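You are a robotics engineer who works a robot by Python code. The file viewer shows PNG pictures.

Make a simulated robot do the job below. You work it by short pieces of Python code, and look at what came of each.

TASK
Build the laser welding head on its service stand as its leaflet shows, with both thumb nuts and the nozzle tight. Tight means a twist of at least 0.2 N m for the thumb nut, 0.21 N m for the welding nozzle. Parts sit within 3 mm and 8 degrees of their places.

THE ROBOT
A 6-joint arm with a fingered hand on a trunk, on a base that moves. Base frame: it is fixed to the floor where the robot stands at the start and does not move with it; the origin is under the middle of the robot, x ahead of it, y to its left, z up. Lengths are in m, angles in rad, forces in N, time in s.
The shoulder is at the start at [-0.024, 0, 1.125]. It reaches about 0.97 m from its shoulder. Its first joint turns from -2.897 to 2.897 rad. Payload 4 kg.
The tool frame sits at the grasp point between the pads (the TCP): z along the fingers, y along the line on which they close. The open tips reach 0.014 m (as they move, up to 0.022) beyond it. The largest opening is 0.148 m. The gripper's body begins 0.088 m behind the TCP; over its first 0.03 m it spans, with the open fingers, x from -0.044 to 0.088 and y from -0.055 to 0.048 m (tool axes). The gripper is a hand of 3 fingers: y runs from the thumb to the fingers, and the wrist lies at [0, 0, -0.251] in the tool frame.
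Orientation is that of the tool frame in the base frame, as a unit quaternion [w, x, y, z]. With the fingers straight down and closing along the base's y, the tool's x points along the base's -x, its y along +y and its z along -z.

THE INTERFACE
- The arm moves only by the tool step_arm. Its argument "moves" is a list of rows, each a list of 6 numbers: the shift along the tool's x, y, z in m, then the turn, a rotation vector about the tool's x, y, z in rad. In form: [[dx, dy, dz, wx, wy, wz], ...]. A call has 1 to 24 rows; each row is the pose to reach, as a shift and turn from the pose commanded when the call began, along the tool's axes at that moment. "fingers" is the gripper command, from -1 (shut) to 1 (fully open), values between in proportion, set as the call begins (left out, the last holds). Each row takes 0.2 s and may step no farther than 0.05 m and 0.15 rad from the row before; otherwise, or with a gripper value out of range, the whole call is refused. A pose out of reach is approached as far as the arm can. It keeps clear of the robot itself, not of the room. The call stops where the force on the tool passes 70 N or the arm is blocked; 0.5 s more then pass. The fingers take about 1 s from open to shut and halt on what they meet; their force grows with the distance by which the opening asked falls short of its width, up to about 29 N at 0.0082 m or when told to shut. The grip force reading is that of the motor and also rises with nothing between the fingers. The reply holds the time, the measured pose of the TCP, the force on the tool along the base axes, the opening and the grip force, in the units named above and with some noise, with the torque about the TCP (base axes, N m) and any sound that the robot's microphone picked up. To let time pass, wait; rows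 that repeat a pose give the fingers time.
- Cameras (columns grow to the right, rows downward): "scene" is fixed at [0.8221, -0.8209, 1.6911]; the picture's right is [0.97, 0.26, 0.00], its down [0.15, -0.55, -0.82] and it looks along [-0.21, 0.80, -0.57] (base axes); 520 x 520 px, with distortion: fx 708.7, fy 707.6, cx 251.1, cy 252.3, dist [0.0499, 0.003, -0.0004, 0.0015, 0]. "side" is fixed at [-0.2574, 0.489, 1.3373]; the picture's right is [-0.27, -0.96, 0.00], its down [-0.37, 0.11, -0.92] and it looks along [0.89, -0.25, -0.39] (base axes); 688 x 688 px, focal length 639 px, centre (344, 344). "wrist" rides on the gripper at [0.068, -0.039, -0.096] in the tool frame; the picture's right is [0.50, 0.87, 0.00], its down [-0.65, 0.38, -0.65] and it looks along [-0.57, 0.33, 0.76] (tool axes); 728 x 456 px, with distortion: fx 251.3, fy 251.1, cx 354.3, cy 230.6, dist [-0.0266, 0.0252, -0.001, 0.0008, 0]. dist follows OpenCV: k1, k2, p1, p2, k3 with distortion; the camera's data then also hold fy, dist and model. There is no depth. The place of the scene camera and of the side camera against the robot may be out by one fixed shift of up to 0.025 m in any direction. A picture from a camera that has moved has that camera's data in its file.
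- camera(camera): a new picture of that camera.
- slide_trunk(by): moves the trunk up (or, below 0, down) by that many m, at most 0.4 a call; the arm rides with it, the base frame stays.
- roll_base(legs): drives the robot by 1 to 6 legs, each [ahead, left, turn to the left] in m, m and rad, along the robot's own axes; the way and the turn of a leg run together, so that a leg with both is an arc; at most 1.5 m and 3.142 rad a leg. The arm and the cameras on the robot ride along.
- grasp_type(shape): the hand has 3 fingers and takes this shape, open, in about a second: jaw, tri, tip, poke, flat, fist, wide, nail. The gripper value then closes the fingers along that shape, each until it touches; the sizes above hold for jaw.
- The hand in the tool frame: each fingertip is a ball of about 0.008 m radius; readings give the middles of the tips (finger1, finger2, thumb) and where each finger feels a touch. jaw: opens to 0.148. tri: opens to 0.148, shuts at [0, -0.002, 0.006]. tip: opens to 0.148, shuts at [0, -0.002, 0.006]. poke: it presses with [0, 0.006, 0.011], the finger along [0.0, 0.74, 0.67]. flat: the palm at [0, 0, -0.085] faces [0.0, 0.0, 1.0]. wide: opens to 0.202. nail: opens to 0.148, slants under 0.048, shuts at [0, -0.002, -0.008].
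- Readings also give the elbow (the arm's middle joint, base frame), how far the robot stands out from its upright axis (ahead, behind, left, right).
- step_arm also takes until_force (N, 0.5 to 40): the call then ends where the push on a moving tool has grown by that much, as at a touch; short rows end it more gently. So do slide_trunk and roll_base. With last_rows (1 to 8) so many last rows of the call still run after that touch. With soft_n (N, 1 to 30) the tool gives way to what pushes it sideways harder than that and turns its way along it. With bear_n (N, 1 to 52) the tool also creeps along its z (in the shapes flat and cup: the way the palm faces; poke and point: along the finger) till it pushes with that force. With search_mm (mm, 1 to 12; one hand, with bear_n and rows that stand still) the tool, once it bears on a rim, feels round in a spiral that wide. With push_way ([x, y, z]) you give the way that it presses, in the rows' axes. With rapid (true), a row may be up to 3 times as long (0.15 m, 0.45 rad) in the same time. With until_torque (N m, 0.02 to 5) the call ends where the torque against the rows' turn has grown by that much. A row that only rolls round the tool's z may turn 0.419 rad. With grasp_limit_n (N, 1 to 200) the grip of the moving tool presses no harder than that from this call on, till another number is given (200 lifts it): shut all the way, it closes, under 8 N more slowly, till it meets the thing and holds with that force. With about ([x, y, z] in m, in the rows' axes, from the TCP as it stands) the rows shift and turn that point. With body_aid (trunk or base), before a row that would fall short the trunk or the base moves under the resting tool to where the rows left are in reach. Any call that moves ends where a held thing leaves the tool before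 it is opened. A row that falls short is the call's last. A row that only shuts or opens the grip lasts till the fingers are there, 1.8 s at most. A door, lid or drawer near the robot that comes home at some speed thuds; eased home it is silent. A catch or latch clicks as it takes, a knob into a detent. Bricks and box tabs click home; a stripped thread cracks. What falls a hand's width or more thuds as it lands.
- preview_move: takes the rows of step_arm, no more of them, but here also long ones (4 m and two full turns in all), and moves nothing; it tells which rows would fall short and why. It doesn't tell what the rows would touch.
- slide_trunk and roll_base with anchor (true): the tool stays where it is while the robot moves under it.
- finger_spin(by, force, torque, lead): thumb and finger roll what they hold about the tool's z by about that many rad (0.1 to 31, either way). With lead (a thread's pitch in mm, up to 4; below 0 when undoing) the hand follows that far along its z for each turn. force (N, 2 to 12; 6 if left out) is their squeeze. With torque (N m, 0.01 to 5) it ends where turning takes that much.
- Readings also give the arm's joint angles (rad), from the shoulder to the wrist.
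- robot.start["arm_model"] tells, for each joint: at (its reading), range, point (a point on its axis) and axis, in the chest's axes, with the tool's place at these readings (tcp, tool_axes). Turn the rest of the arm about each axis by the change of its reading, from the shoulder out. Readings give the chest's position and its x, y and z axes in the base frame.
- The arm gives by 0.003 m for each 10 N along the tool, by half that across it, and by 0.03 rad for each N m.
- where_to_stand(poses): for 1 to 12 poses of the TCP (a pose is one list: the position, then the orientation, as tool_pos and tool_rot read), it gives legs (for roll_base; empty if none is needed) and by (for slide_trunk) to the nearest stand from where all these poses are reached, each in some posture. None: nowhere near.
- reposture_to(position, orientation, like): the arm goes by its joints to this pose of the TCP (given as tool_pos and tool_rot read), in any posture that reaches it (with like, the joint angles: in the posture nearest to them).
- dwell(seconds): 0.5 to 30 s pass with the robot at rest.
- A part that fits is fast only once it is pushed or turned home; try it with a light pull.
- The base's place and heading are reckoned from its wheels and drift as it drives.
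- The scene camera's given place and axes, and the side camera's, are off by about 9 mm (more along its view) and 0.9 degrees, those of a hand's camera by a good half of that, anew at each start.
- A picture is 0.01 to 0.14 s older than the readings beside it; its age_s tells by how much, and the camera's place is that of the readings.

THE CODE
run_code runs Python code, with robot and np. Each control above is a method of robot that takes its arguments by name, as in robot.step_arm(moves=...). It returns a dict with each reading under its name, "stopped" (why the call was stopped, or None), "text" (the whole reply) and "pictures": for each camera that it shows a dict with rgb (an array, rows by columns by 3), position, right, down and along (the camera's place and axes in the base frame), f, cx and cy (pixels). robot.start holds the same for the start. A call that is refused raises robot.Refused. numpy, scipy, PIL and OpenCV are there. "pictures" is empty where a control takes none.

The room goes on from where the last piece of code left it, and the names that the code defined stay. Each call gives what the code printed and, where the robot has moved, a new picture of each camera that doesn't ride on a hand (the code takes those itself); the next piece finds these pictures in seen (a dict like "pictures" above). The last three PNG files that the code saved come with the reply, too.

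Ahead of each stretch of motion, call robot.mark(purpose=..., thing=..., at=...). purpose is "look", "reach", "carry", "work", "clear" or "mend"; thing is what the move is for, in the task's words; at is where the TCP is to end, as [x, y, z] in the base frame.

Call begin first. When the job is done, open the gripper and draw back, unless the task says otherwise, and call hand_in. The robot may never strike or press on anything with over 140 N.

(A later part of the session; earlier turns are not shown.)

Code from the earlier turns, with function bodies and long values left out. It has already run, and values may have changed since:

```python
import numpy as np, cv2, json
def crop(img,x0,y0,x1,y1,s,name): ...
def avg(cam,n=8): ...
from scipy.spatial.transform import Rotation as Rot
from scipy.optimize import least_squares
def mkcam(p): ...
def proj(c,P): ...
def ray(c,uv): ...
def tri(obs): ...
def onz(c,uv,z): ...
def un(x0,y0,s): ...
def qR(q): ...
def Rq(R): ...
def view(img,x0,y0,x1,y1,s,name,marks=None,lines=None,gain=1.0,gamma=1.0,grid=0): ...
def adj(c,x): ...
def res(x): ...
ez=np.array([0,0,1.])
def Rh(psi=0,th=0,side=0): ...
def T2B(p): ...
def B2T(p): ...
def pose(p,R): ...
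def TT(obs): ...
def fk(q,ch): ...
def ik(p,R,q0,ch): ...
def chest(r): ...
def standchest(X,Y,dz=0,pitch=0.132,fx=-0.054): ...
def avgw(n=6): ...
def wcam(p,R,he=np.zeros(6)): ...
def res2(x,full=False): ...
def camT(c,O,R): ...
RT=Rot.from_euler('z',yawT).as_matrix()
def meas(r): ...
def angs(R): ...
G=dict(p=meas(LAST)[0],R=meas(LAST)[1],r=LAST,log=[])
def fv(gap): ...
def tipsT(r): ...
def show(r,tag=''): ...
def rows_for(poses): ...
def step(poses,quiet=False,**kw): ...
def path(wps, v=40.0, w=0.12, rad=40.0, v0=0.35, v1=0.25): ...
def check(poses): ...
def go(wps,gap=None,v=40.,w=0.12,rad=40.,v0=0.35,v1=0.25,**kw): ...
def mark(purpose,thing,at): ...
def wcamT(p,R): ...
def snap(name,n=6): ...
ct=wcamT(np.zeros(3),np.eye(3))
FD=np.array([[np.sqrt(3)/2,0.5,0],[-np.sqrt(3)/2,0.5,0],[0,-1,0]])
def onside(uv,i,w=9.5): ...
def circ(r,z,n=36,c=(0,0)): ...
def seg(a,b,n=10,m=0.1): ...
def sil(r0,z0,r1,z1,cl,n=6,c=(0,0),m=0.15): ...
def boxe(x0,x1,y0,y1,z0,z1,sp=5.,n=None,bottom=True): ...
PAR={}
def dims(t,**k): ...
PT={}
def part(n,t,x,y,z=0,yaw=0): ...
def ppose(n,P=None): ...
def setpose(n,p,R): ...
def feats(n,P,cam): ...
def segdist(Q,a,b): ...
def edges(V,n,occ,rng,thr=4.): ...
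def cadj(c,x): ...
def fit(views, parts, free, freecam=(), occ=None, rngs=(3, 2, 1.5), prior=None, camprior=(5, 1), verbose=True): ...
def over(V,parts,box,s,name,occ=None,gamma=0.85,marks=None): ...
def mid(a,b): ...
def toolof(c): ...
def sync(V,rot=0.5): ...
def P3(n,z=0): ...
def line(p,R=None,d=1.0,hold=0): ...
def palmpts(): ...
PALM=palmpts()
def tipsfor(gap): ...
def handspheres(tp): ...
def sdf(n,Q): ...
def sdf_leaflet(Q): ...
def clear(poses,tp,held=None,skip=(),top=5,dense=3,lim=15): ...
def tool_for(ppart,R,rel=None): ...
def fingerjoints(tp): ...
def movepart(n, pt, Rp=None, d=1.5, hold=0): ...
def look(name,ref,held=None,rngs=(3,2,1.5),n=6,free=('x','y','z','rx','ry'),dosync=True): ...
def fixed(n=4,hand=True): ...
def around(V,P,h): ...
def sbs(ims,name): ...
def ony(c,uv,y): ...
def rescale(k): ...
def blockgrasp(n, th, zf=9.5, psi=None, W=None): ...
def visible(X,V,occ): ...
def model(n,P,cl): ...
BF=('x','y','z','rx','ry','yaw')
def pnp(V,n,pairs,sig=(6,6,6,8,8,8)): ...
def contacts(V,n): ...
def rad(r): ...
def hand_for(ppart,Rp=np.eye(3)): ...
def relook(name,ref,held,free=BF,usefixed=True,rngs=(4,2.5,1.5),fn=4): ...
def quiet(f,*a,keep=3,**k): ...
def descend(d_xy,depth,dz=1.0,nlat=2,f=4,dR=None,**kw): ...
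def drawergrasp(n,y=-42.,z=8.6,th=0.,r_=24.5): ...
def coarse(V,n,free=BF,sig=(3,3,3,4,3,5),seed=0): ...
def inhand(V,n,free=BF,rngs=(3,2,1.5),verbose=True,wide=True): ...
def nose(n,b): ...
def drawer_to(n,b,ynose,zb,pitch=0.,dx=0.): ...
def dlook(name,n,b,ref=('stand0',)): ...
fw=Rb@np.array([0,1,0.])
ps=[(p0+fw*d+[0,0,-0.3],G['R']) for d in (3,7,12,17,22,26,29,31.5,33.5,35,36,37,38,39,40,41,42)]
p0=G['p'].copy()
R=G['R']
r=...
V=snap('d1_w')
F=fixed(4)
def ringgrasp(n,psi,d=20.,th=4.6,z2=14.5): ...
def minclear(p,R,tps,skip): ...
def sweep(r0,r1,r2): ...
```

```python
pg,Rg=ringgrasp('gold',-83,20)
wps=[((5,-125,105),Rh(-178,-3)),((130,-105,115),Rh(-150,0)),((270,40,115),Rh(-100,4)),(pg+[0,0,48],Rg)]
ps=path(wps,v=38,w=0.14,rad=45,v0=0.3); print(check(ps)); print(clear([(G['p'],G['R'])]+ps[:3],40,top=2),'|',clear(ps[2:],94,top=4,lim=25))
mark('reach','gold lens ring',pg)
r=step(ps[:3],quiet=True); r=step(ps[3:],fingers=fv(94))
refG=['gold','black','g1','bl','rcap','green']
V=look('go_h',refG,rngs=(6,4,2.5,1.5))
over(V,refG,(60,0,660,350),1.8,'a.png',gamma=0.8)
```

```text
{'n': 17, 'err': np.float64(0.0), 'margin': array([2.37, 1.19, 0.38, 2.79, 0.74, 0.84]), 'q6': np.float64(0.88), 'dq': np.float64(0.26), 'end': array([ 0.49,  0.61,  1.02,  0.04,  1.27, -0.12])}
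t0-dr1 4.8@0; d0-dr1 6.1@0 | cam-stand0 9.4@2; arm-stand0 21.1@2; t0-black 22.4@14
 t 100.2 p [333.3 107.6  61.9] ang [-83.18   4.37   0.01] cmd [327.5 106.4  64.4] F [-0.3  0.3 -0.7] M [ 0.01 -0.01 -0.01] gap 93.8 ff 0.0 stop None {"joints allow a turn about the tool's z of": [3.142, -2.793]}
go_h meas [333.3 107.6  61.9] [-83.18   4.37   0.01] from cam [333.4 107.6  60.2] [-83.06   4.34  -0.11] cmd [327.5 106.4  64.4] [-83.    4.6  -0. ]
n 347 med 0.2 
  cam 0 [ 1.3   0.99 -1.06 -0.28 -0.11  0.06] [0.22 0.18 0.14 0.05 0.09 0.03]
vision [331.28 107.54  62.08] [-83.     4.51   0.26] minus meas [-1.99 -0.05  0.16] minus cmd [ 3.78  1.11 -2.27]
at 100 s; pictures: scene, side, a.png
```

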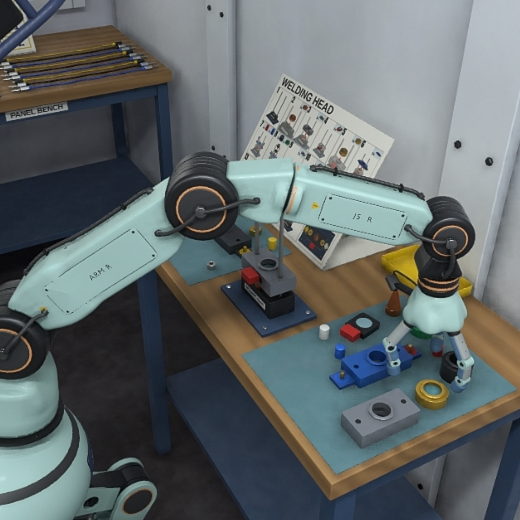

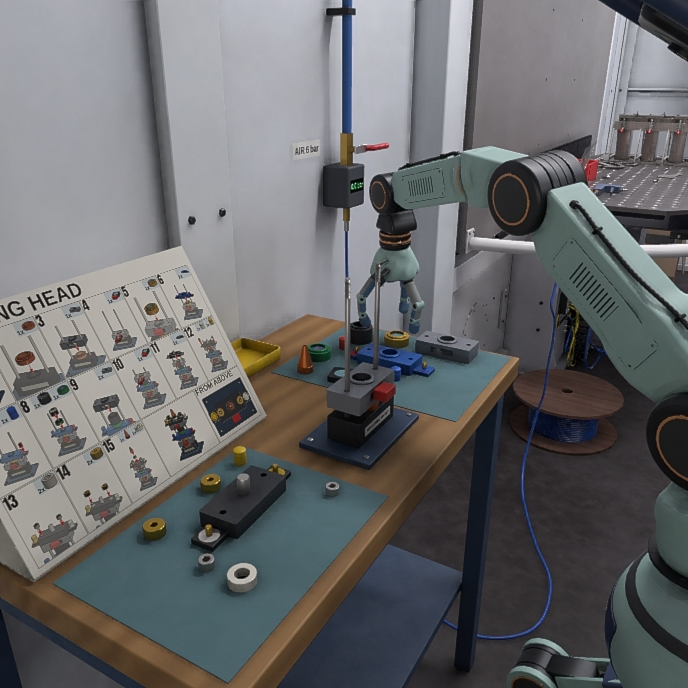

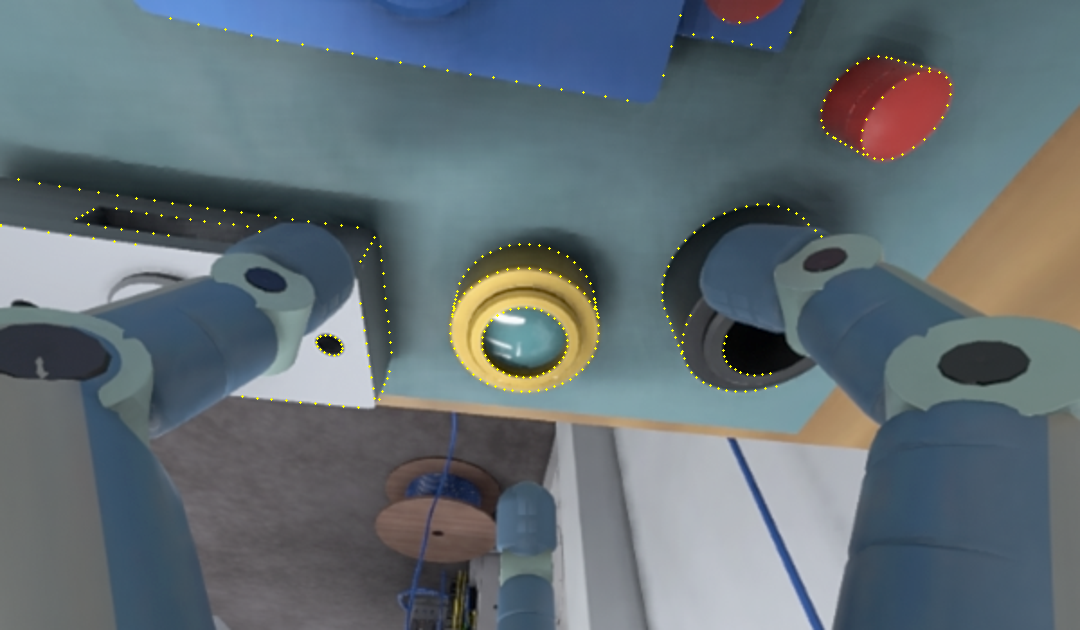

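```python
pg,Rg=ringgrasp('gold',-83,20,th=4.5,z2=15.0)
ps=path([(pg+[0,0,25],Rg),(pg,Rg)],v=14,rad=10,v1=0.12); print(clear(ps,94,top=6))
r=step(ps)
V=look('go_p',refG,rngs=(4,2.5,1.5)); print(pg); contacts(V,'gold')
```

```text
t1-gold 0.4@4; t0-mat 0.8@5; t2-mat 0.8@5; d1-gold 2.3@5; t1-mat 7.2@5; d0-mat 7.7@5
 t 101.7 p [327.9 106.5  15.9] ang [-83.18   4.6   -0.01] cmd [327.5 106.4  16.9] F [-0.7 -0.3 -0.3] M [0.02 0.01 0.01] gap 93.9 ff 0.0 stop None {"joints allow a turn about the tool's z of": [3.142, -2.793]}
go_p meas [327.9 106.5  15.9] [-83.18   4.6   -0.01] from cam [327.5 107.2  14.9] [-83.19   4.5   -0.17] cmd [327.5 106.4  16.9] [-83.    4.5  -0. ]
n 311 med 0.28 
  cam 0 [-2.14  0.13  1.12 -0.15 -0.06  0.06] [0.1  0.14 0.11 0.06 0.07 0.03]
vision [325.52 106.59  17.5 ] [-83.06   4.57   0.1 ] minus meas [-2.39  0.06  1.57] minus cmd [-1.99  0.16  0.55]
[327.5159 106.4281  16.9409]
tips in part [[-55.1, 40.8, 9.5], [33.2, 4.8, 15.9], [-43.4, -53.5, 9.5]] touch []
at 102 s; pictures: scene, side
```

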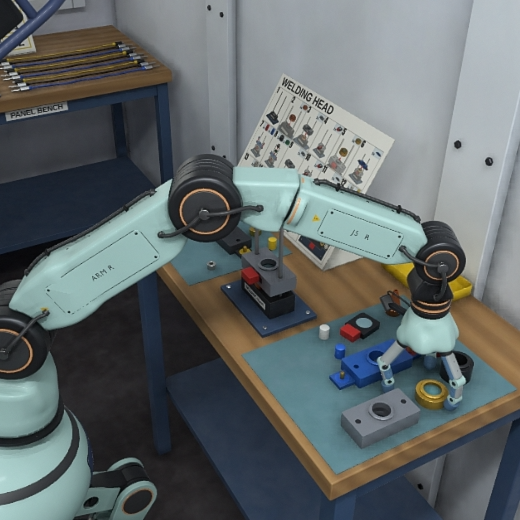

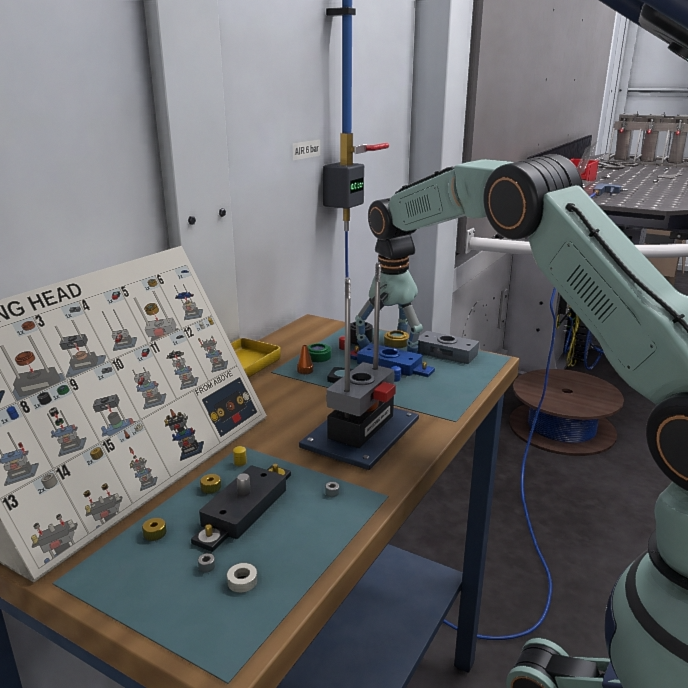

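```python
r=step(line(G['p']+[0.5,0,-0.9],None,0.5,hold=5),fingers=-1,grasp_limit_n=10); print(rad(r))
G.pop('rel',None); RF=('x','y','z','rx','ry'); refG=['black','g1','bl','rcap']
V=look('go_g',refG,rngs=(4,2.5,1.5))
def ringguess(V,n):
    tp=V['tips']@G['R'].T+G['p']; s=least_squares(lambda c:np.linalg.norm(tp[:,:2]-c,axis=1)-31.5,P3(n)[:2]); PAR[n+'.x'],PAR[n+'.y']=s.x
ringguess(V,'gold'); inhand(V,'gold',free=RF); contacts(V,'gold')
over(V,['gold'],(200,90,510,330),2.5,'a.png',gamma=0.8,marks=list(proj(ct,V['tips'])))
```

```text
t 106.3 p [326.4 106.2  14.2] ang [-83.02   4.36  -0.1 ] cmd [326.  106.6  16.6] F [-0.5  0.5  0.1] M [0.01 0.02 0.  ] gap 41.6 ff 10.2 stop None {'mean force': [-0.29, 0.26, -0.22], 'touch': [None, [-0.0387, 0.0256, 0.0052], [-0.0031, -0.0089, 0.0048]], "joints allow a turn about the tool's z of": [3.142, -2.793]}
[[24.6, -0.4, 1.4], [51.9, -1.5, 5.7], [13.4, 0.0, 4.9]]
go_g meas [326.4 106.2  14.2] [-83.02   4.36  -0.1 ] from cam [327.6 108.4  13.8] [-83.17   4.52  -0.14] cmd [326.  106.6  16.6] [-83.09   4.55   0.02]
n 177 med 0.19 
  cam 0 [-1.36 -0.09 -0.25 -0.17 -0.32  0.02] [0.15 0.12 0.13 0.05 0.11 0.03]
vision [325.53 106.56  15.71] [-83.06   4.78   0.14] minus meas [-0.9   0.4   1.48] minus cmd [-0.49 -0.03 -0.89]
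score 0.93 n 87 med 0.17 gold.x=347.14(0.39) gold.y=112.75(0.11) gold.z=-0.11(0.27) gold.rx=-0.39(0.35) gold.ry=-0.91(0.32)
in hand (right,fwd,along) [-3.58 20.81 17.6 ] lean fwd 3.92 side -0.36 yaw 83.05
tips in part [[-36.4, 13.1, 14.0], [30.3, 1.5, 14.0], [-26.3, -18.6, 10.7]] touch [None, [24.5, 2.1, 14.1], [-21.7, -15.6, 11.1]]
at 106 s; pictures: scene, side, a.png
```

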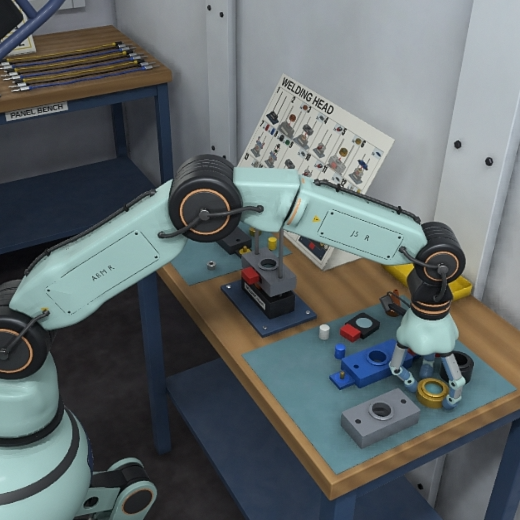

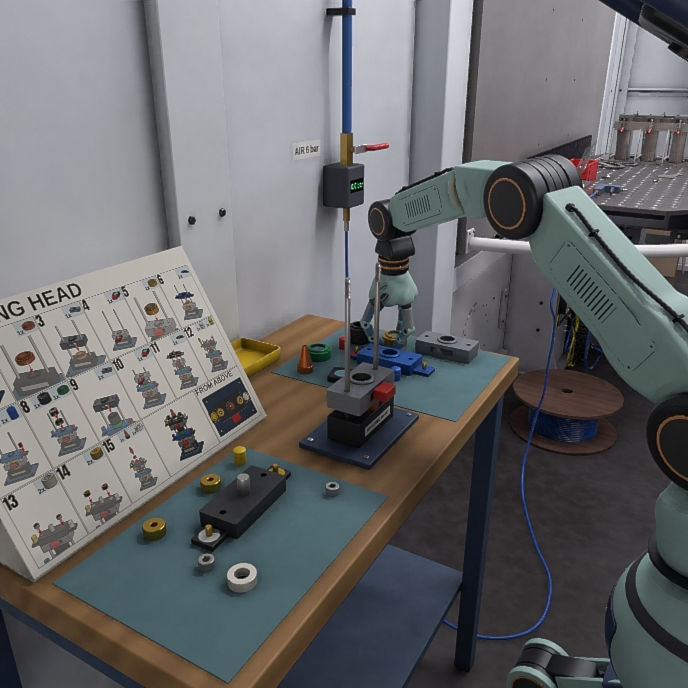

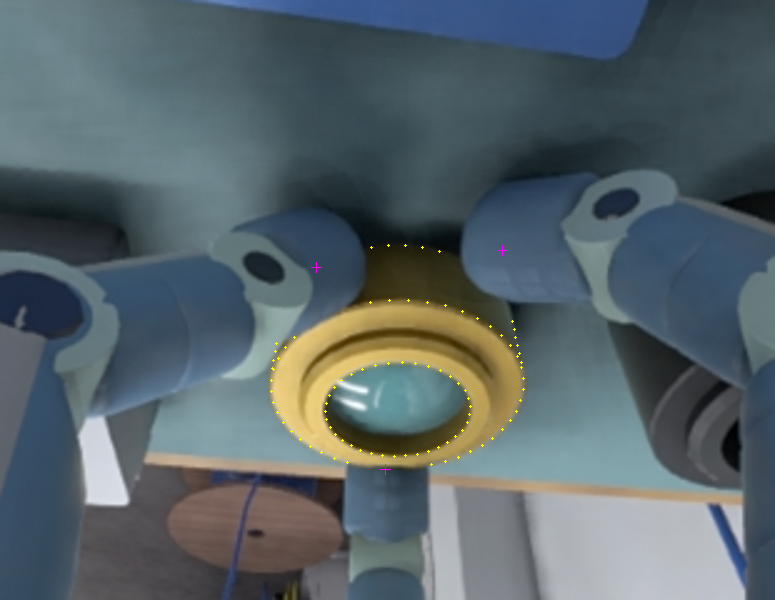

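```python
r=robot.dwell(seconds=1.5); G['r']=r; show(r); print(rad(r))
```

```text
t 107.8 p [326.4 106.2  14.2] ang [-83.02   4.36  -0.1 ] cmd [325.5 106.6  15.7] F [-0.3 -0.6 -0.1] M [ 0.01 -0.02 -0.01] gap 41.8 ff 10.4 stop None {'mean force': [-0.02, 0.32, 0.09], 'touch': [None, [-0.0398, 0.0232, 0.0044], [-0.003, -0.0089, 0.0051]]}
[[24.6, -0.4, 1.4], [51.2, -0.3, 6.6], [13.4, 0.0, 4.9]]
at 108 s; pictures: scene, side
```

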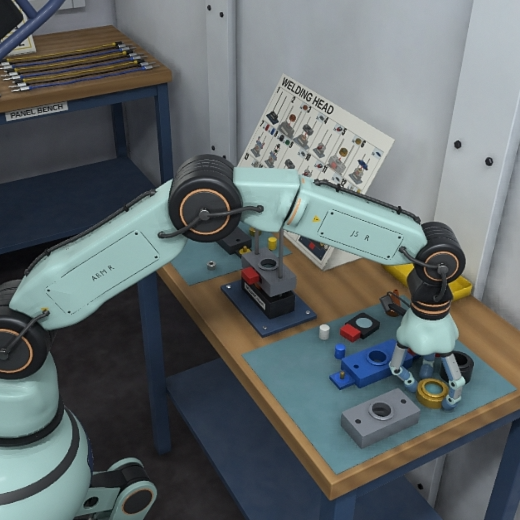

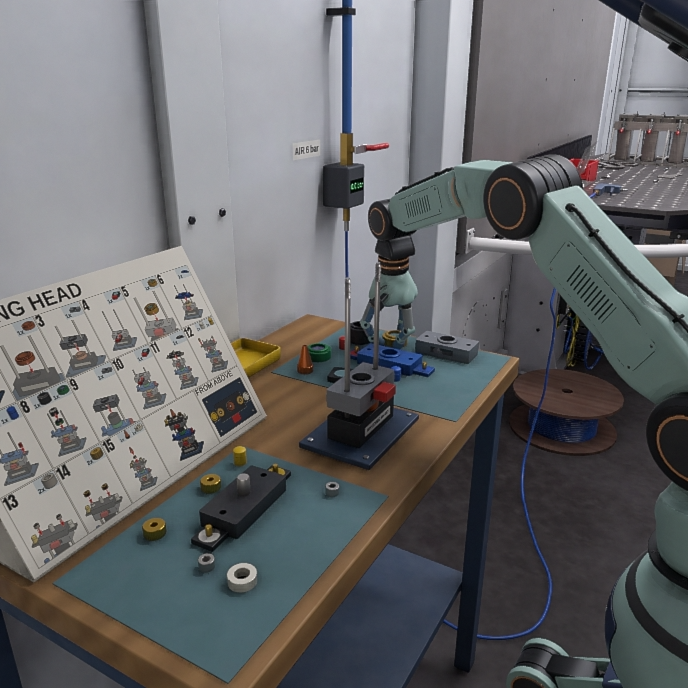

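```python
mark('carry','gold lens ring',(0,-22,107))
r=step(line(G['p']+[0,0,12],None,3,hold=2),grasp_limit_n=14); print(rad(r))
V=look('go_l',refG,'gold',free=RF,rngs=(4,2.5,1.5)); contacts(V,'gold')
fit([V],['black','g1'],['black.x','black.y'],rngs=(3,1.5))
over(V,['gold','black'],(200,90,560,330),2,'a.png',gamma=0.8,marks=list(proj(ct,V['tips'])))
```

```text
t 109.1 p [326.7 106.9  25.7] ang [-83.18   4.36  -0.11] cmd [325.5 106.6  27.7] F [ 0.2  0.6 -1.3] M [-0.01  0.03 -0.01] gap 39.7 ff 13.9 stop None {'mean force': [0.33, -0.08, -0.93], 'touch': [None, [-0.039, 0.0244, 0.0055], [-0.0033, -0.0087, 0.0058]], "joints allow a turn about the tool's z of": [2.967, -2.793]}
[[19.2, -0.9, 0.4], [51.2, -0.3, 6.6], [12.7, 0.3, 4.8]]
go_l meas [326.7 106.9  25.7] [-83.18   4.36  -0.11] from cam [327.5 108.   25.6] [-83.14   4.49  -0.22] cmd [325.5 106.6  27.7] [-83.08   4.63   0.03]
n 196 med 0.19 
  cam 0 [-1.95 -0.08 -0.3  -0.11 -0.32  0.1 ] [0.17 0.14 0.15 0.05 0.11 0.03]
score 0.96 n 74 med 0.17 gold.x=346.78(0.44) gold.y=112.91(0.13) gold.z=11.03(0.29) gold.rx=-1.33(0.38) gold.ry=-1.77(0.35)
in hand (right,fwd,along) [-3.39 21.26 17.82] lean fwd 3.21 side -1.49 yaw 83.08
vision [324.68 106.8   27.01] [-83.03   4.8    0.05] minus meas [-2.03 -0.07  1.28] minus cmd [-0.85  0.24 -0.7 ]
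tips in part [[-33.8, 8.4, 15.9], [29.5, 0.2, 12.8], [-26.6, -17.9, 11.1]] touch [None, [24.1, 0.8, 13.6], [-21.7, -15.6, 10.4]]
n 108 med 0.16 black.x=325.03(0.13) black.y=181.92(0.18)
at 109 s; pictures: scene, side, a.png
```

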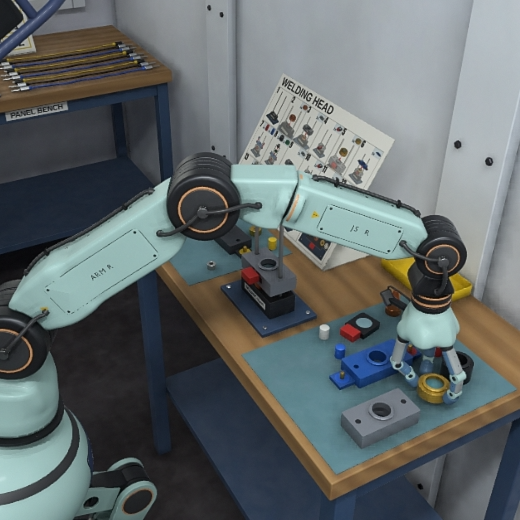

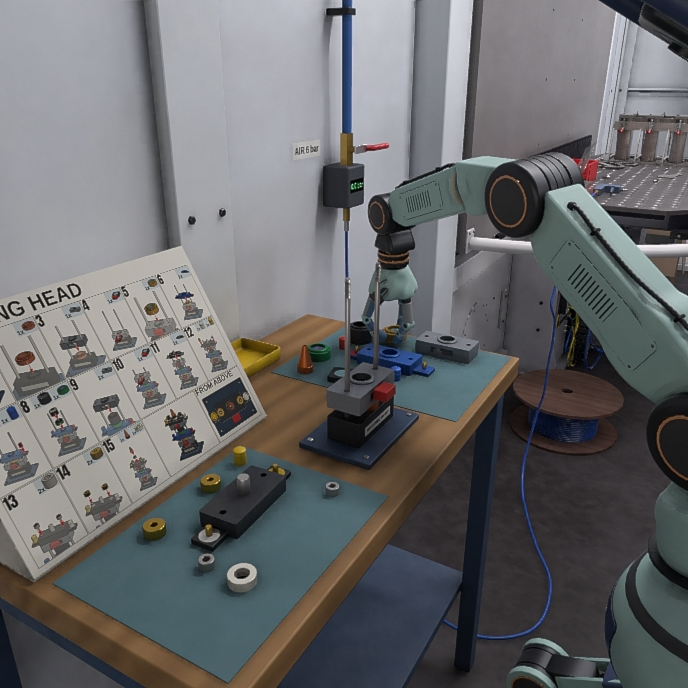

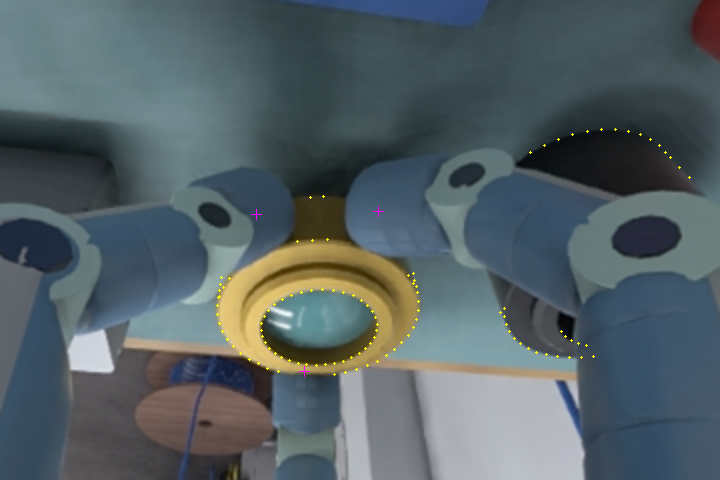

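```python
def ringpose(ppart,psi,tilt=0.,rel=None):
    # hand pose that holds the ring at ppart, tipped by tilt toward the hand's camera side, the hand turned to psi
    rel=rel or G['rel']; R=Rh(psi,0); a=R@rel[1][:,2]; Y=Rot.from_euler('z',psi,degrees=True).as_matrix(); want=Y@Rot.from_euler('x',tilt,degrees=True).as_matrix()@[0,0,1.]
    R=Rot.align_vectors([want],[a])[0].as_matrix()@R
    return np.asarray(ppart,float)-R@rel[0],R
def palmclear(p,R,n='stand0'): return round(sdf(n,PALM@R.T+p).min(),1)
zg=PAR['g2.z']+PAR['grey.H']; cg=np.array([PAR['g2.x'],PAR['g2.y'],zg]); print(cg)
for tilt in (0,2,3,4): print(tilt,[(psi,float(palmclear(*ringpose(cg,psi,tilt)))) for psi in (-12,-8,-4,0,4)])
```

```text
[-0.3085  0.842  89.5857]
0 [(-12, 0.9), (-8, -0.7), (-4, -2.6), (0, -3.2), (4, -3.0)]
2 [(-12, 1.5), (-8, 2.5), (-4, -0.0), (0, -2.4), (4, -3.2)]
3 [(-12, 2.0), (-8, 3.8), (-4, 1.6), (0, -1.1), (4, -2.7)]
4 [(-12, 2.7), (-8, 4.5), (-4, 3.2), (0, 0.6), (4, -2.2)]
at 109 s; pictures: none, as the robot has not moved
```

```python
ph,R=ringpose(cg+[0,-2.5,11],-8,2.7); print(ph,angs(R))
wps=[(G['p']+[-5,-5,60],G['R']),((170,-40,140),Rh(-45,5)),((40,-105,ph[2]+6),R),((ph[0]-4,-80,ph[2]+2),R),(ph,R)]
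ps=path(wps,v=38,w=0.13,rad=35,v0=0.25,v1=0.12); print(check(ps)); print(clear(ps,V['tips'],'gold',top=5))
r=go(wps,v=38,w=0.13,rad=35,v0=0.25,v1=0.12); print(rad(r))
refS=['stand0','g2','dr1']
V=quiet(relook,'go_s',refS,'gold',free=RF,keep=5)
over(V,['gold']+refS,(140,0,580,400),2.3,'a.png',gamma=0.8)
```

```text
[  0.3097 -24.9432 116.0271] [-7.93  5.91 -1.49]
{'n': 18, 'err': np.float64(0.0), 'margin': array([2.38, 1.2 , 0.44, 2.81, 0.74, 1.99]), 'q6': np.float64(0.95), 'dq': np.float64(0.16), 'end': array([-0.06, -0.08,  1.93, -0.01,  0.97, -0.88])}
palm-stand0 4.8@17; HELD-g2 8.5@16; t1-g2 13.2@16; t2-g2 13.5@17; HELD-dr1 13.8@17
 t 113.0 p [  3.2 -23.9 115.4] ang [-8.1   5.81 -1.56] cmd [  0.3 -24.9 116. ] F [ 0.4  0.3 -0.3] M [-0.03 -0.06 -0.01] gap 39.3 ff 14.2 stop None {'touch': [None, [-0.0389, 0.0241, 0.0054], [-0.0026, -0.0082, 0.0045]], "joints allow a turn about the tool's z of": [3.84, -2.094]}
[[19.2, -0.9, 0.4], [51.2, -0.3, 6.6], [12.7, 0.3, 4.8]]
score 0.88 n 78 med 0.16 gold.x=0.82(0.13) gold.y=-4.36(0.38) gold.z=103.08(0.26) gold.rx=2.07(0.34) gold.ry=-1.37(0.38)
in hand (right,fwd,along) [-4.13 20.46 17.11] lean fwd 3.48 side -2.62 yaw 83.11
n 431 med 0.22 gold.x=0.81(0.13) gold.y=-3.05(0.27) gold.z=101.87(0.16) gold.rx=2.75(0.33) gold.ry=-1.12(0.35)
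  cam 0 [ 0.08  0.08 -0.37  0.01  0.02  0.03] [0.16 0.12 0.17 0.04 0.04 0.06]
vision [  2.3  -26.74 117.59] [-7.92  5.73 -1.58] minus meas [-0.91 -2.88  2.16] minus cmd [ 1.99 -1.8   1.56]
at 113 s; pictures: scene, side, a.png
```

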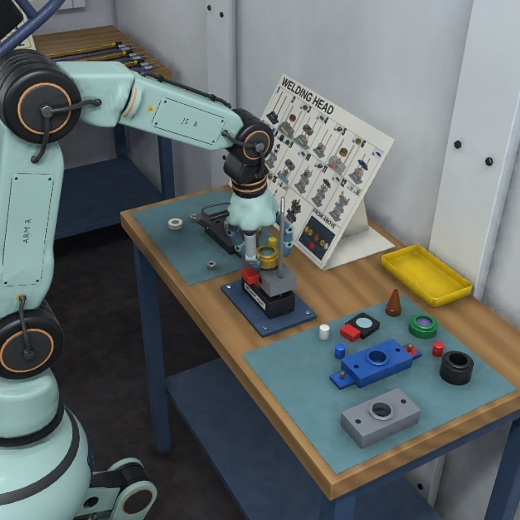

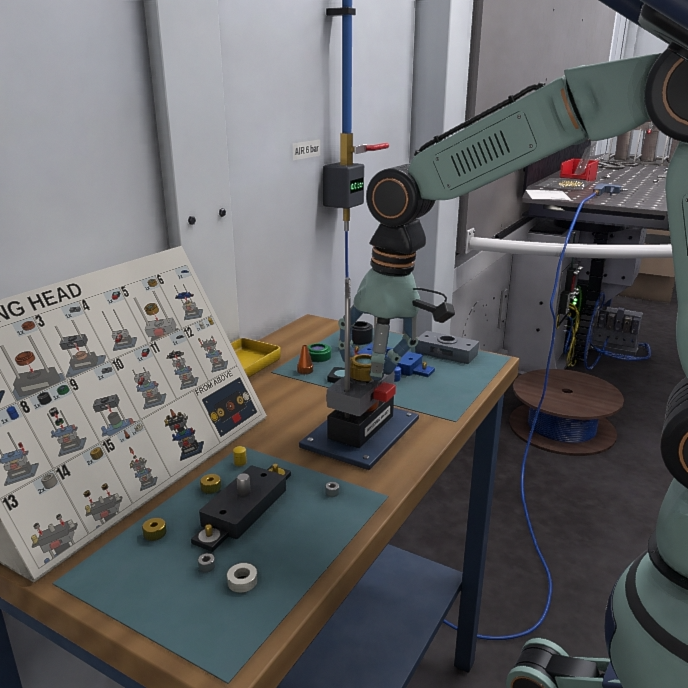

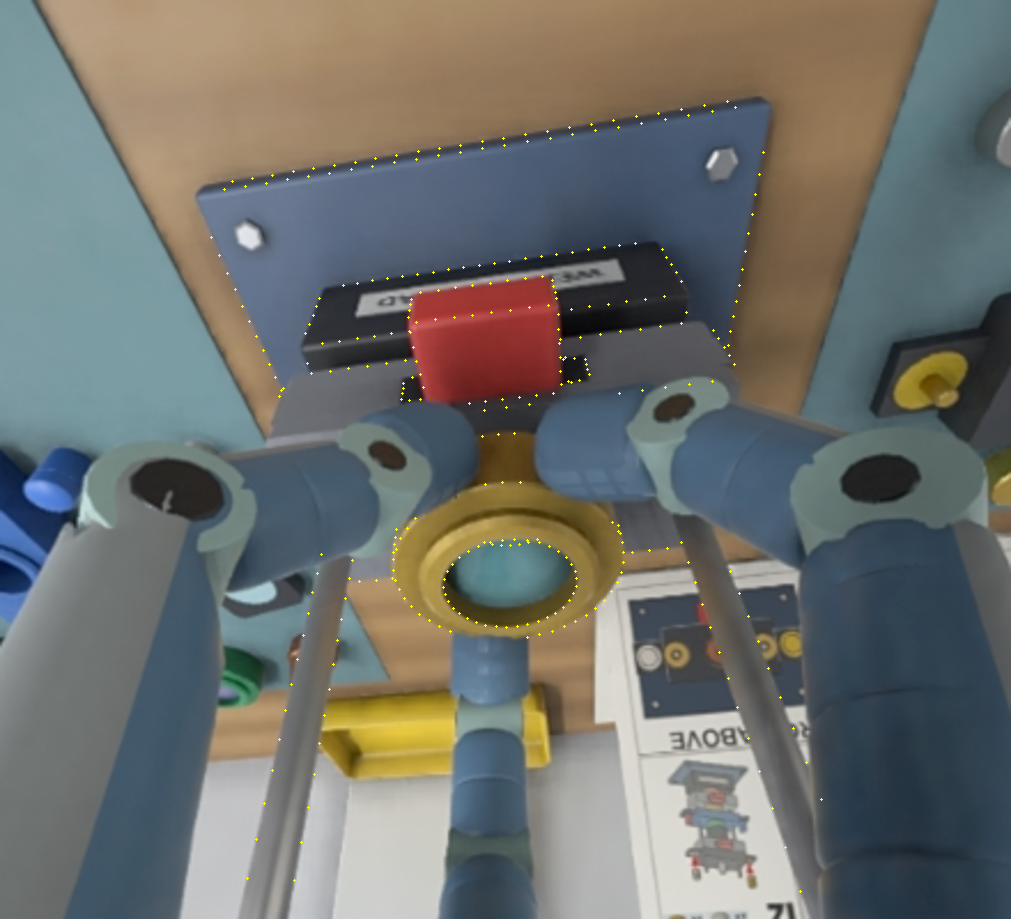

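```python
def ringfit(V,ref,n,F=None,tiltfree=True):
    F=F or G['F']; sv={k:PAR[k] for k in ('ring.Ro',n+'.Ri')}
    fit([(V,ref+[n])]+[(f,[n]) for f in F],None,[n+'.'+a for a in (RF if tiltfree else 'xyz')]+list(sv),freecam=[0],rngs=(1.5,1.2),camprior=(2,0.4),prior={k:0.5 for k in sv}); PAR.update(sv)
    p,R=toolof(V['cam']); pp,Rp=ppose(n); G['rel']=(R.T@(pp-p),R.T@Rp); sync(V)
ringfit(V,refS,'gold')
r=step(movepart('gold',cg+[0,0,6.8],d=2))
V=quiet(relook,'go_t',refS,'gold',free=RF,keep=0 or 1); ringfit(V,refS,'gold'); print(palmclear(G['p'],G['R']))
```

```text
n 434 med 0.2 gold.x=0.85(0.12) gold.y=-3.08(0.27) gold.z=101.78(0.17) gold.rx=2.07(0.36) gold.ry=-1.16(0.33) ring.Ro=26.26(0.11) gold.Ri=14.85(0.08)
  cam 0 [-0.01 -0.04  0.04  0.01 -0.01  0.  ] [0.16 0.12 0.17 0.04 0.04 0.06]
vision [  2.3  -26.77 117.64] [-7.92  5.74 -1.57] minus meas [-0.92 -2.9   2.22] minus cmd [ 1.99 -1.83  1.62]
 t 114.1 p [  2.5 -22.6 111.2] ang [-7.99  5.97 -1.59] cmd [  1.1 -22.8 112.2] F [-0.6  0.3 -0.7] M [-0.01  0.01 -0.01] gap 39.3 ff 13.9 stop None {'touch': [None, [-0.039, 0.0237, 0.0058], [-0.0022, -0.0081, 0.005]], "joints allow a turn about the tool's z of": [3.84, -2.094]}
vision [  2.25 -24.14 112.66] [-7.96  5.85 -1.6 ] minus meas [-0.24 -1.54  1.43] minus cmd [ 1.11 -1.29  0.41]
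n 427 med 0.19 gold.x=0.89(0.12) gold.y=-0.52(0.26) gold.z=97.03(0.17) gold.rx=2.31(0.34) gold.ry=-1.43(0.31) ring.Ro=26.25(0.10) gold.Ri=14.82(0.08)
  cam 0 [-0.03 -0.04  0.09  0.   -0.01 -0.  ] [0.16 0.12 0.16 0.04 0.04 0.06]
vision [  2.25 -24.18 112.76] [-7.96  5.85 -1.59] minus meas [-0.25 -1.58  1.53] minus cmd [ 1.11 -1.33  0.51]
3.7
at 114 s; pictures: scene, side
```

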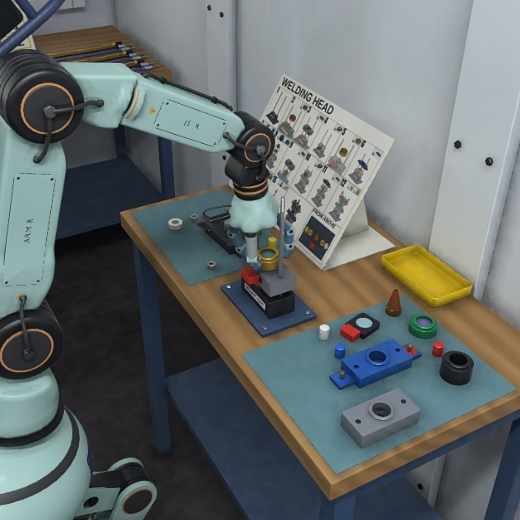

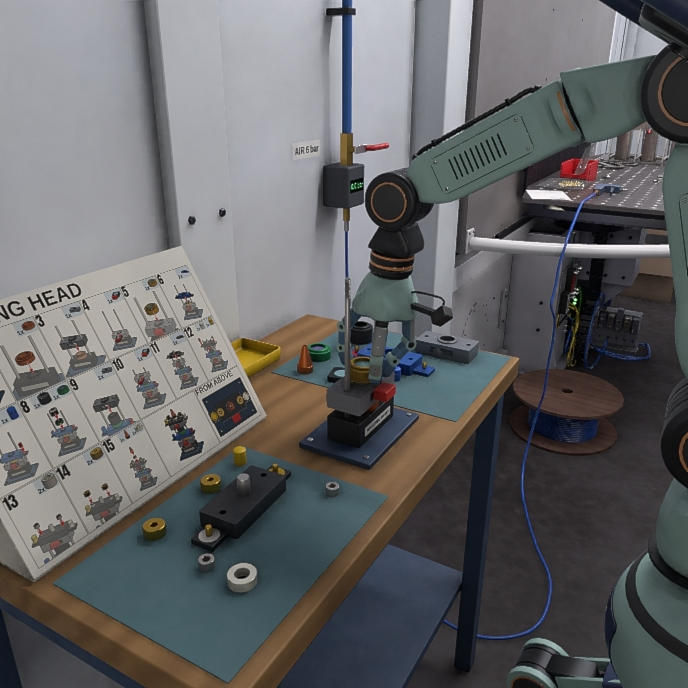

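```python
r=descend(cg[:2]-P3('gold')[:2],10,dz=1.0,f=4)
V=quiet(relook,'go_u',refS,'gold',free=RF,keep=1); ringfit(V,refS,'gold'); print(cg)
```

```text
t 116.3 p [  0.9 -20.9 107.4] ang [-8.1   5.96 -1.59] cmd [  0.9 -20.9 107.4] F [ 0.8 -1.8  0.5] M [-0.05 -0.01 -0.01] gap 39.8 ff 14.1 stop stopped in row 8: the force on the tool changed by as much as was asked; the commanded pose now lies on the row's line, as far along as the tool got {'touch': [None, [-0.039, 0.0237, 0.005], [-0.0026, -0.0078, 0.005]], "joints allow a turn about the tool's z of": [3.84, -2.094], 'stopped in row 8': "the force on the tool changed by as much as was asked; the commanded pose now lies on the row's line, as far along as the tool got"}
vision [ -0.36 -21.48 108.92] [-7.97  5.9  -1.58] minus meas [-1.28 -0.55  1.49] minus cmd [-1.28 -0.55  1.49]
n 439 med 0.2 gold.x=-1.41(0.12) gold.y=1.77(0.22) gold.z=93.62(0.15) gold.rx=1.80(0.34) gold.ry=-1.37(0.31) ring.Ro=26.24(0.09) gold.Ri=14.82(0.08)
  cam 0 [-0.01 -0.02  0.04  0.   -0.   -0.01] [0.15 0.12 0.15 0.04 0.04 0.06]
vision [ -0.37 -21.5  108.96] [-7.97  5.9  -1.58] minus meas [-1.29 -0.57  1.53] minus cmd [-1.29 -0.57  1.53]
[-0.3085  0.842  89.5857]
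at 116 s; pictures: scene, side
```

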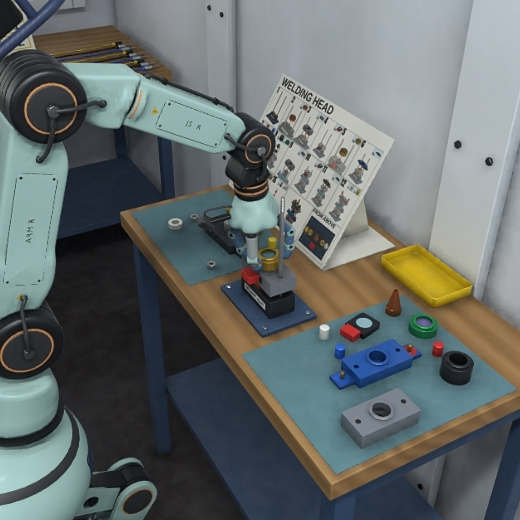

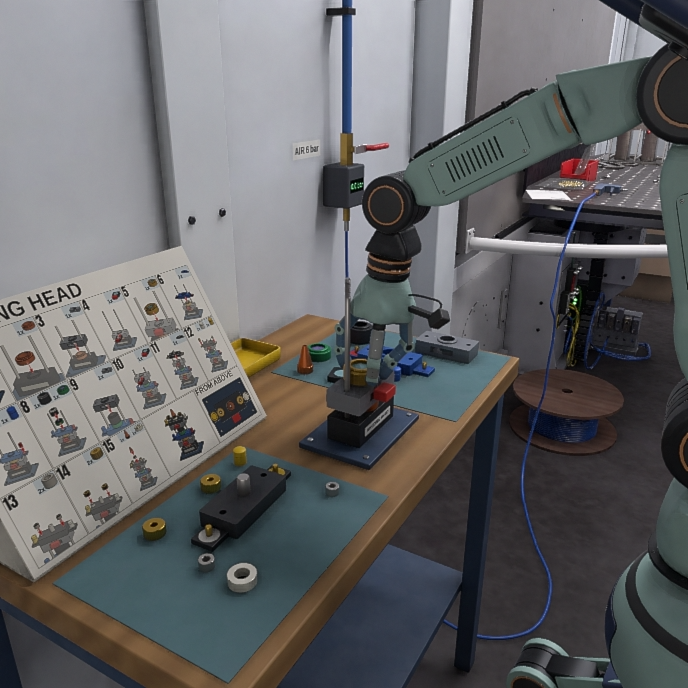

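```python
r=descend([0.9,-0.8],7,dz=0.8,f=8)
V=quiet(relook,'go_v',refS,'gold',free=RF,keep=1); ringfit(V,refS,'gold'); print(cg)
```

```text
t 118.7 p [  2.4 -21.  102.5] ang [-7.99  6.06 -1.52] cmd [  0.5 -22.3 102. ] F [-0.1 -0.5  6.1] M [-0.01 -0.02  0.01] gap 39.9 ff 13.5 stop None {'touch': [[0.0088, 0.0121, 0.0009], [-0.0387, 0.0247, 0.0055], [-0.0041, -0.0076, 0.0052]], "joints allow a turn about the tool's z of": [3.84, -2.094]}
vision [  1.22 -22.13 105.  ] [-7.89  5.94 -1.56] minus meas [-1.18 -1.15  2.47] minus cmd [0.69 0.17 3.04]
n 434 med 0.22 gold.x=-0.71(0.12) gold.y=1.30(0.23) gold.z=90.59(0.16) gold.rx=0.70(0.32) gold.ry=0.19(0.32) ring.Ro=26.23(0.09) gold.Ri=14.81(0.08)
  cam 0 [-0.02 -0.05  0.02  0.01 -0.01  0.  ] [0.15 0.12 0.16 0.05 0.04 0.06]
vision [  1.22 -22.16 105.04] [-7.89  5.96 -1.56] minus meas [-1.19 -1.18  2.51] minus cmd [0.69 0.14 3.08]
[-0.3085  0.842  89.5857]
at 119 s; pictures: scene, side
```

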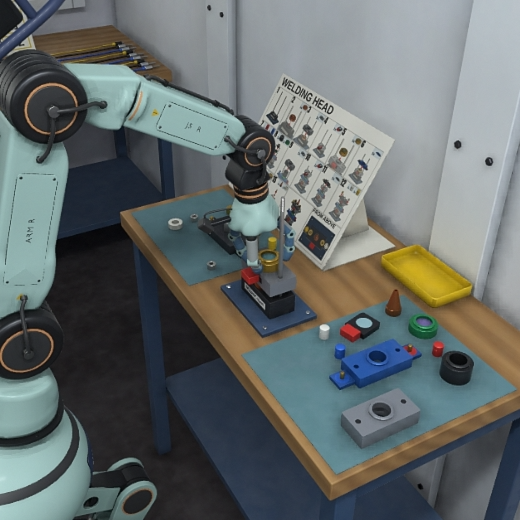

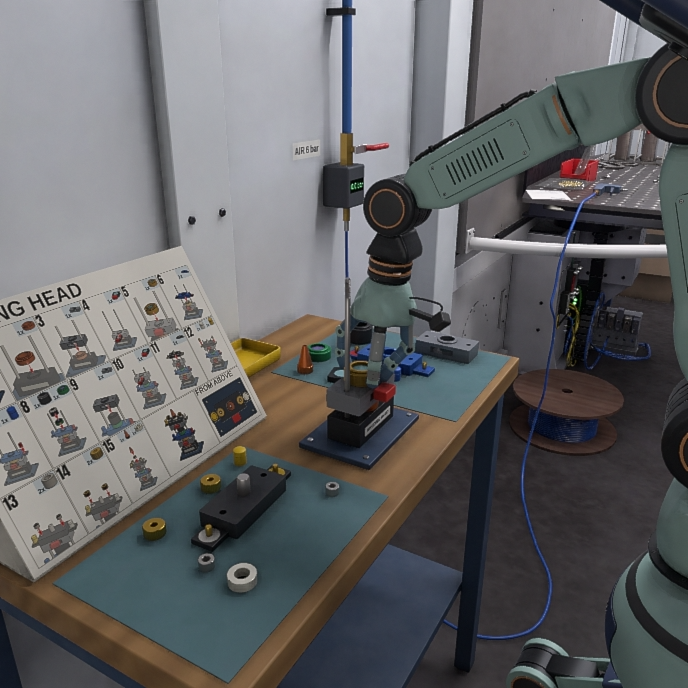

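```python
mark('clear','gold lens ring',(0,-100,140))
G.pop('rel',None); p1=G['p'].copy(); G['p']=p1-[0,0,2.6]
r=step([(p1+[0,0,-1],G['R']),(p1+[0,0,0.3],G['R'])],fingers=fv(98),grasp_limit_n=200); print(rad(r))
V=look('go_w',refS); F=fixed(4); fit([V]+F,['gold'],['gold.'+a for a in RF],rngs=(3,2,1.5))
def bluegrasp(psi,r2=60.5,th=5.3,zp=9.6,ro=63.5,s=0.):
    p,Rp=ppose('bl'); R=Rh(psi,th); Y=Rot.from_euler('z',psi,degrees=True).as_matrix()
    c=p+Y@np.array([s,28.1+5.5-r2*np.cos(np.radians(th)),zp+0.5*ro*np.sin(np.radians(th))]); return c-R@ez*6,R
for X,Y in ((11,-430),(90,-405),(105,-405),(115,-400)):
    ch=standchest(X,Y,-0.169,0.2155,-0.0624); pg,Rg=bluegrasp(89)
    print(X,Y,ik(T2B(pg),RT@Rg,[0.4,0.4,1.5,0,1,-2.8],ch)[0].round(2),ik(T2B((-335,98,15)),RT@Rh(0,0),[-0.6,0.7,1,0,1.2,-0.4],ch)[0].round(2))
print(minclear(pg,Rg,sweep(63.5,12,60.5),['bl','gold']),clear([(pg,Rg)],112,skip=['gold'],top=5))
wps=[(G['p']+[0,0,22],G['R']),((2,-60,140),Rh(-4,6)),((15,-110,150),Rh(0,5))]
ps=path(wps,v=25,rad=14,v0=0.2); print(clear([(G['p'],G['R'])]+ps,98,top=5))
```

```text
t 119.6 p [  2.3 -20.5 103.2] ang [-7.99  5.97 -1.59] cmd [  1.2 -22.2 105.3] F [ 0.6 -0.3  0.8] M [ 0.01 -0.01 -0.02] gap 74.1 ff 0.0 stop None {"joints allow a turn about the tool's z of": [3.84, -2.094]}
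[[36.1, 0.3, 5.2], [67.2, -1.2, 6.6], [38.6, 0.4, 6.0]]
go_w meas [  2.3 -20.5 103.2] [-7.99  5.97 -1.59] from cam [  1.9 -18.5 102.2] [-7.97  6.1  -1.8 ] cmd [  1.2 -22.2 105.3] [-7.95  5.99 -1.59]
n 270 med 0.22 
  cam 0 [ 0.07 -0.37  0.98 -0.12 -0.04  0.02] [0.15 0.11 0.14 0.04 0.04 0.06]
vision [  1.67 -21.64 105.12] [-7.95  5.91 -1.6 ] minus meas [-0.65 -1.15  1.89] minus cmd [ 0.45  0.52 -0.22]
n 258 med 0.22 gold.x=-0.29(0.09) gold.y=1.66(0.18) gold.z=90.67(0.12) gold.rx=0.54(0.24) gold.ry=-0.04(0.26)
11 -430 [ 0.52  0.55  1.28  0.2   1.18 -3.2 ] [-0.59  0.72  0.97 -0.12  1.27 -0.43]
90 -405 [ 0.41  0.39  1.54  0.2   1.05 -3.11] [-0.71  0.85  0.75 -0.14  1.38 -0.32]
105 -405 [ 0.39  0.37  1.57  0.19  1.04 -3.08] [-0.73  0.9   0.65 -0.14  1.43 -0.31]
115 -400 [ 0.37  0.35  1.6   0.19  1.02 -3.07] [-0.74  0.92  0.62 -0.15  1.45 -0.3 ]
(np.float64(6.9), 'f0-g1') t1-bl 0.6@0; d1-bl 0.7@0; t0-mat 1.6@0; t2-mat 1.6@0; f0-g1 6.9@0
t1-gold 0.6@0; d1-gold 1.5@0; palm-stand0 2.2@1; t1-g2 8.4@0; t0-g2 8.8@0
at 120 s; pictures: scene, side
```

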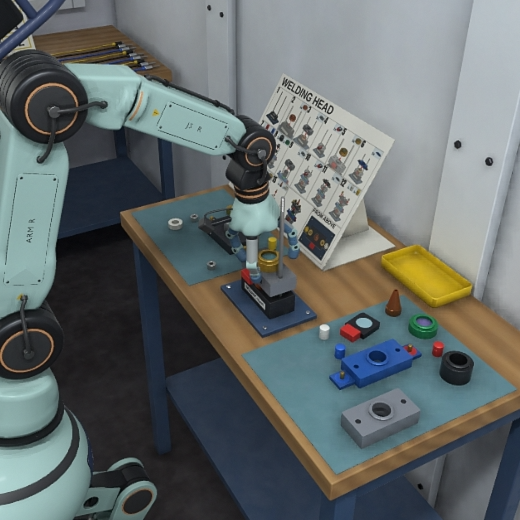

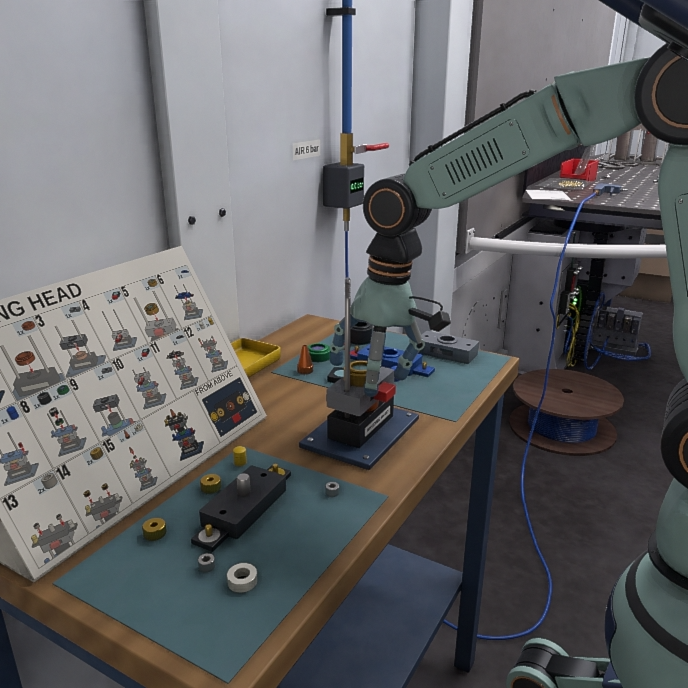

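```python
PAR.update({'gold.rx':0.,'gold.ry':0.,'gold.y':1.2,'gold.x':-0.3,'gold.z':90.4})
pg,Rg=bluegrasp(95.5,s=-2.0); ch=chest(G['r'])
print(pg,ik(T2B(pg),RT@Rg,[0.5,0.5,1.3,0.2,1.2,2.9],ch)[0].round(3),ik(T2B(pg+[0,0,45]),RT@Rg,[0.5,0.5,1.3,0.2,1.2,2.9],ch)[0].round(3))
print(minclear(pg,Rg,sweep(63.5,12,60.5),['bl']))
wps=[(G['p']+[0,0,22],G['R']),((2,-60,140),Rh(-8,6)),((25,-112,148),Rh(-20,4)),((120,-125,145),Rh(-90,0)),((200,-60,135),Rh(-170,0)),((255,30,115),Rh(-235,3)),(pg+[0,0,48],Rg)]
ps=path(wps,v=30,w=0.148,rad=22,v0=0.2); print(check(ps)); print(clear([(G['p'],G['R'])]+ps,104,top=6))
```

```text
[273.8794  75.3743  18.5071] [0.488 0.552 1.264 0.19  1.195 2.983] [0.496 0.514 1.199 0.184 1.297 2.995]
(np.float64(0.9), 'f0-g1')
{'n': 36, 'err': np.float64(0.0), 'margin': array([2.37, 1.16, 0.48, 2.68, 0.7 , 0.01]), 'q6': np.float64(0.93), 'dq': np.float64(0.15), 'end': array([0.5 , 0.51, 1.19, 0.18, 1.3 , 3.  ])}
palm-stand0 2.2@1; t1-gold 3.9@0; d1-gold 4.4@0; t0-g2 9.8@0; t1-g2 9.9@0; f1-stand0 12.2@4
at 120 s; pictures: none, as the robot has not moved
```

```python
BG=dict(r2=57.5,ro=60.3,s=-2.5,th=5.4)
pg,Rg=bluegrasp(97.3,**BG); print(minclear(pg,Rg,sweep(60.3,14,57.5),['bl']))
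wps[-1]=(pg+[-1,0,44],Rg)
ps=path(wps,v=30,w=0.148,rad=22,v0=0.2); print(check(ps)); pv=robot.preview_move(moves=rows_for(ps[:24])); print(pv['text'][:300])
r=step(ps[:12],quiet=True,fingers=fv(105.5))
mark('reach','blue cooling block',pg)
r=step(ps[12:]); print(rad(r))
refB=['bl','g1','black','bcap','rcap','wcap','dr2','green']
V=look('bl_h',refB,rngs=(8,5,3,1.5))
over(V,refB,(60,0,660,350),1.8,'a.png',gamma=0.8)
```

```text
(np.float64(3.1), 'f0-g1')
{'n': 36, 'err': np.float64(0.0), 'margin': array([2.37, 1.16, 0.48, 2.68, 0.7 , 0.03]), 'q6': np.float64(0.93), 'dq': np.float64(0.14), 'end': array([0.49, 0.51, 1.21, 0.18, 1.29, 2.97])}
every row is in reach
fingertips at the last pose, as now bent (base frame): [[0.716, 0.041, 0.949], [0.621, -0.009, 0.95], [0.651, 0.099, 0.949]]
 t 127.9 p [269.2  75.8  59.8] ang [97.24  5.52  0.05] cmd [269.9  75.4  62.4] F [ 0.4 -0.3 -0.2] M [-0.04  0.01 -0.03] gap 109.0 ff 0.2 stop None {"joints allow a turn about the tool's z of": [0.0, -5.934]}
[[60.1, -1.0, 6.0], [62.3, -1.1, 5.8], [60.2, 0.4, 5.4]]
bl_h meas [269.2  75.8  59.8] [97.24  5.52  0.05] from cam [268.   75.9  60.5] [97.32  5.57  0.06] cmd [269.9  75.4  62.4] [97.3  5.4  0. ]
n 541 med 0.23 
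  cam 0 [-1.    2.11  0.68 -0.07  0.06  0.3 ] [0.1  0.21 0.11 0.06 0.04 0.03]
vision [268.37  77.15  62.28] [97.58  5.56 -0.03] minus meas [-0.86  1.39  2.46] minus cmd [-1.58  1.79 -0.13]
at 128 s; pictures: scene, side, a.png
```

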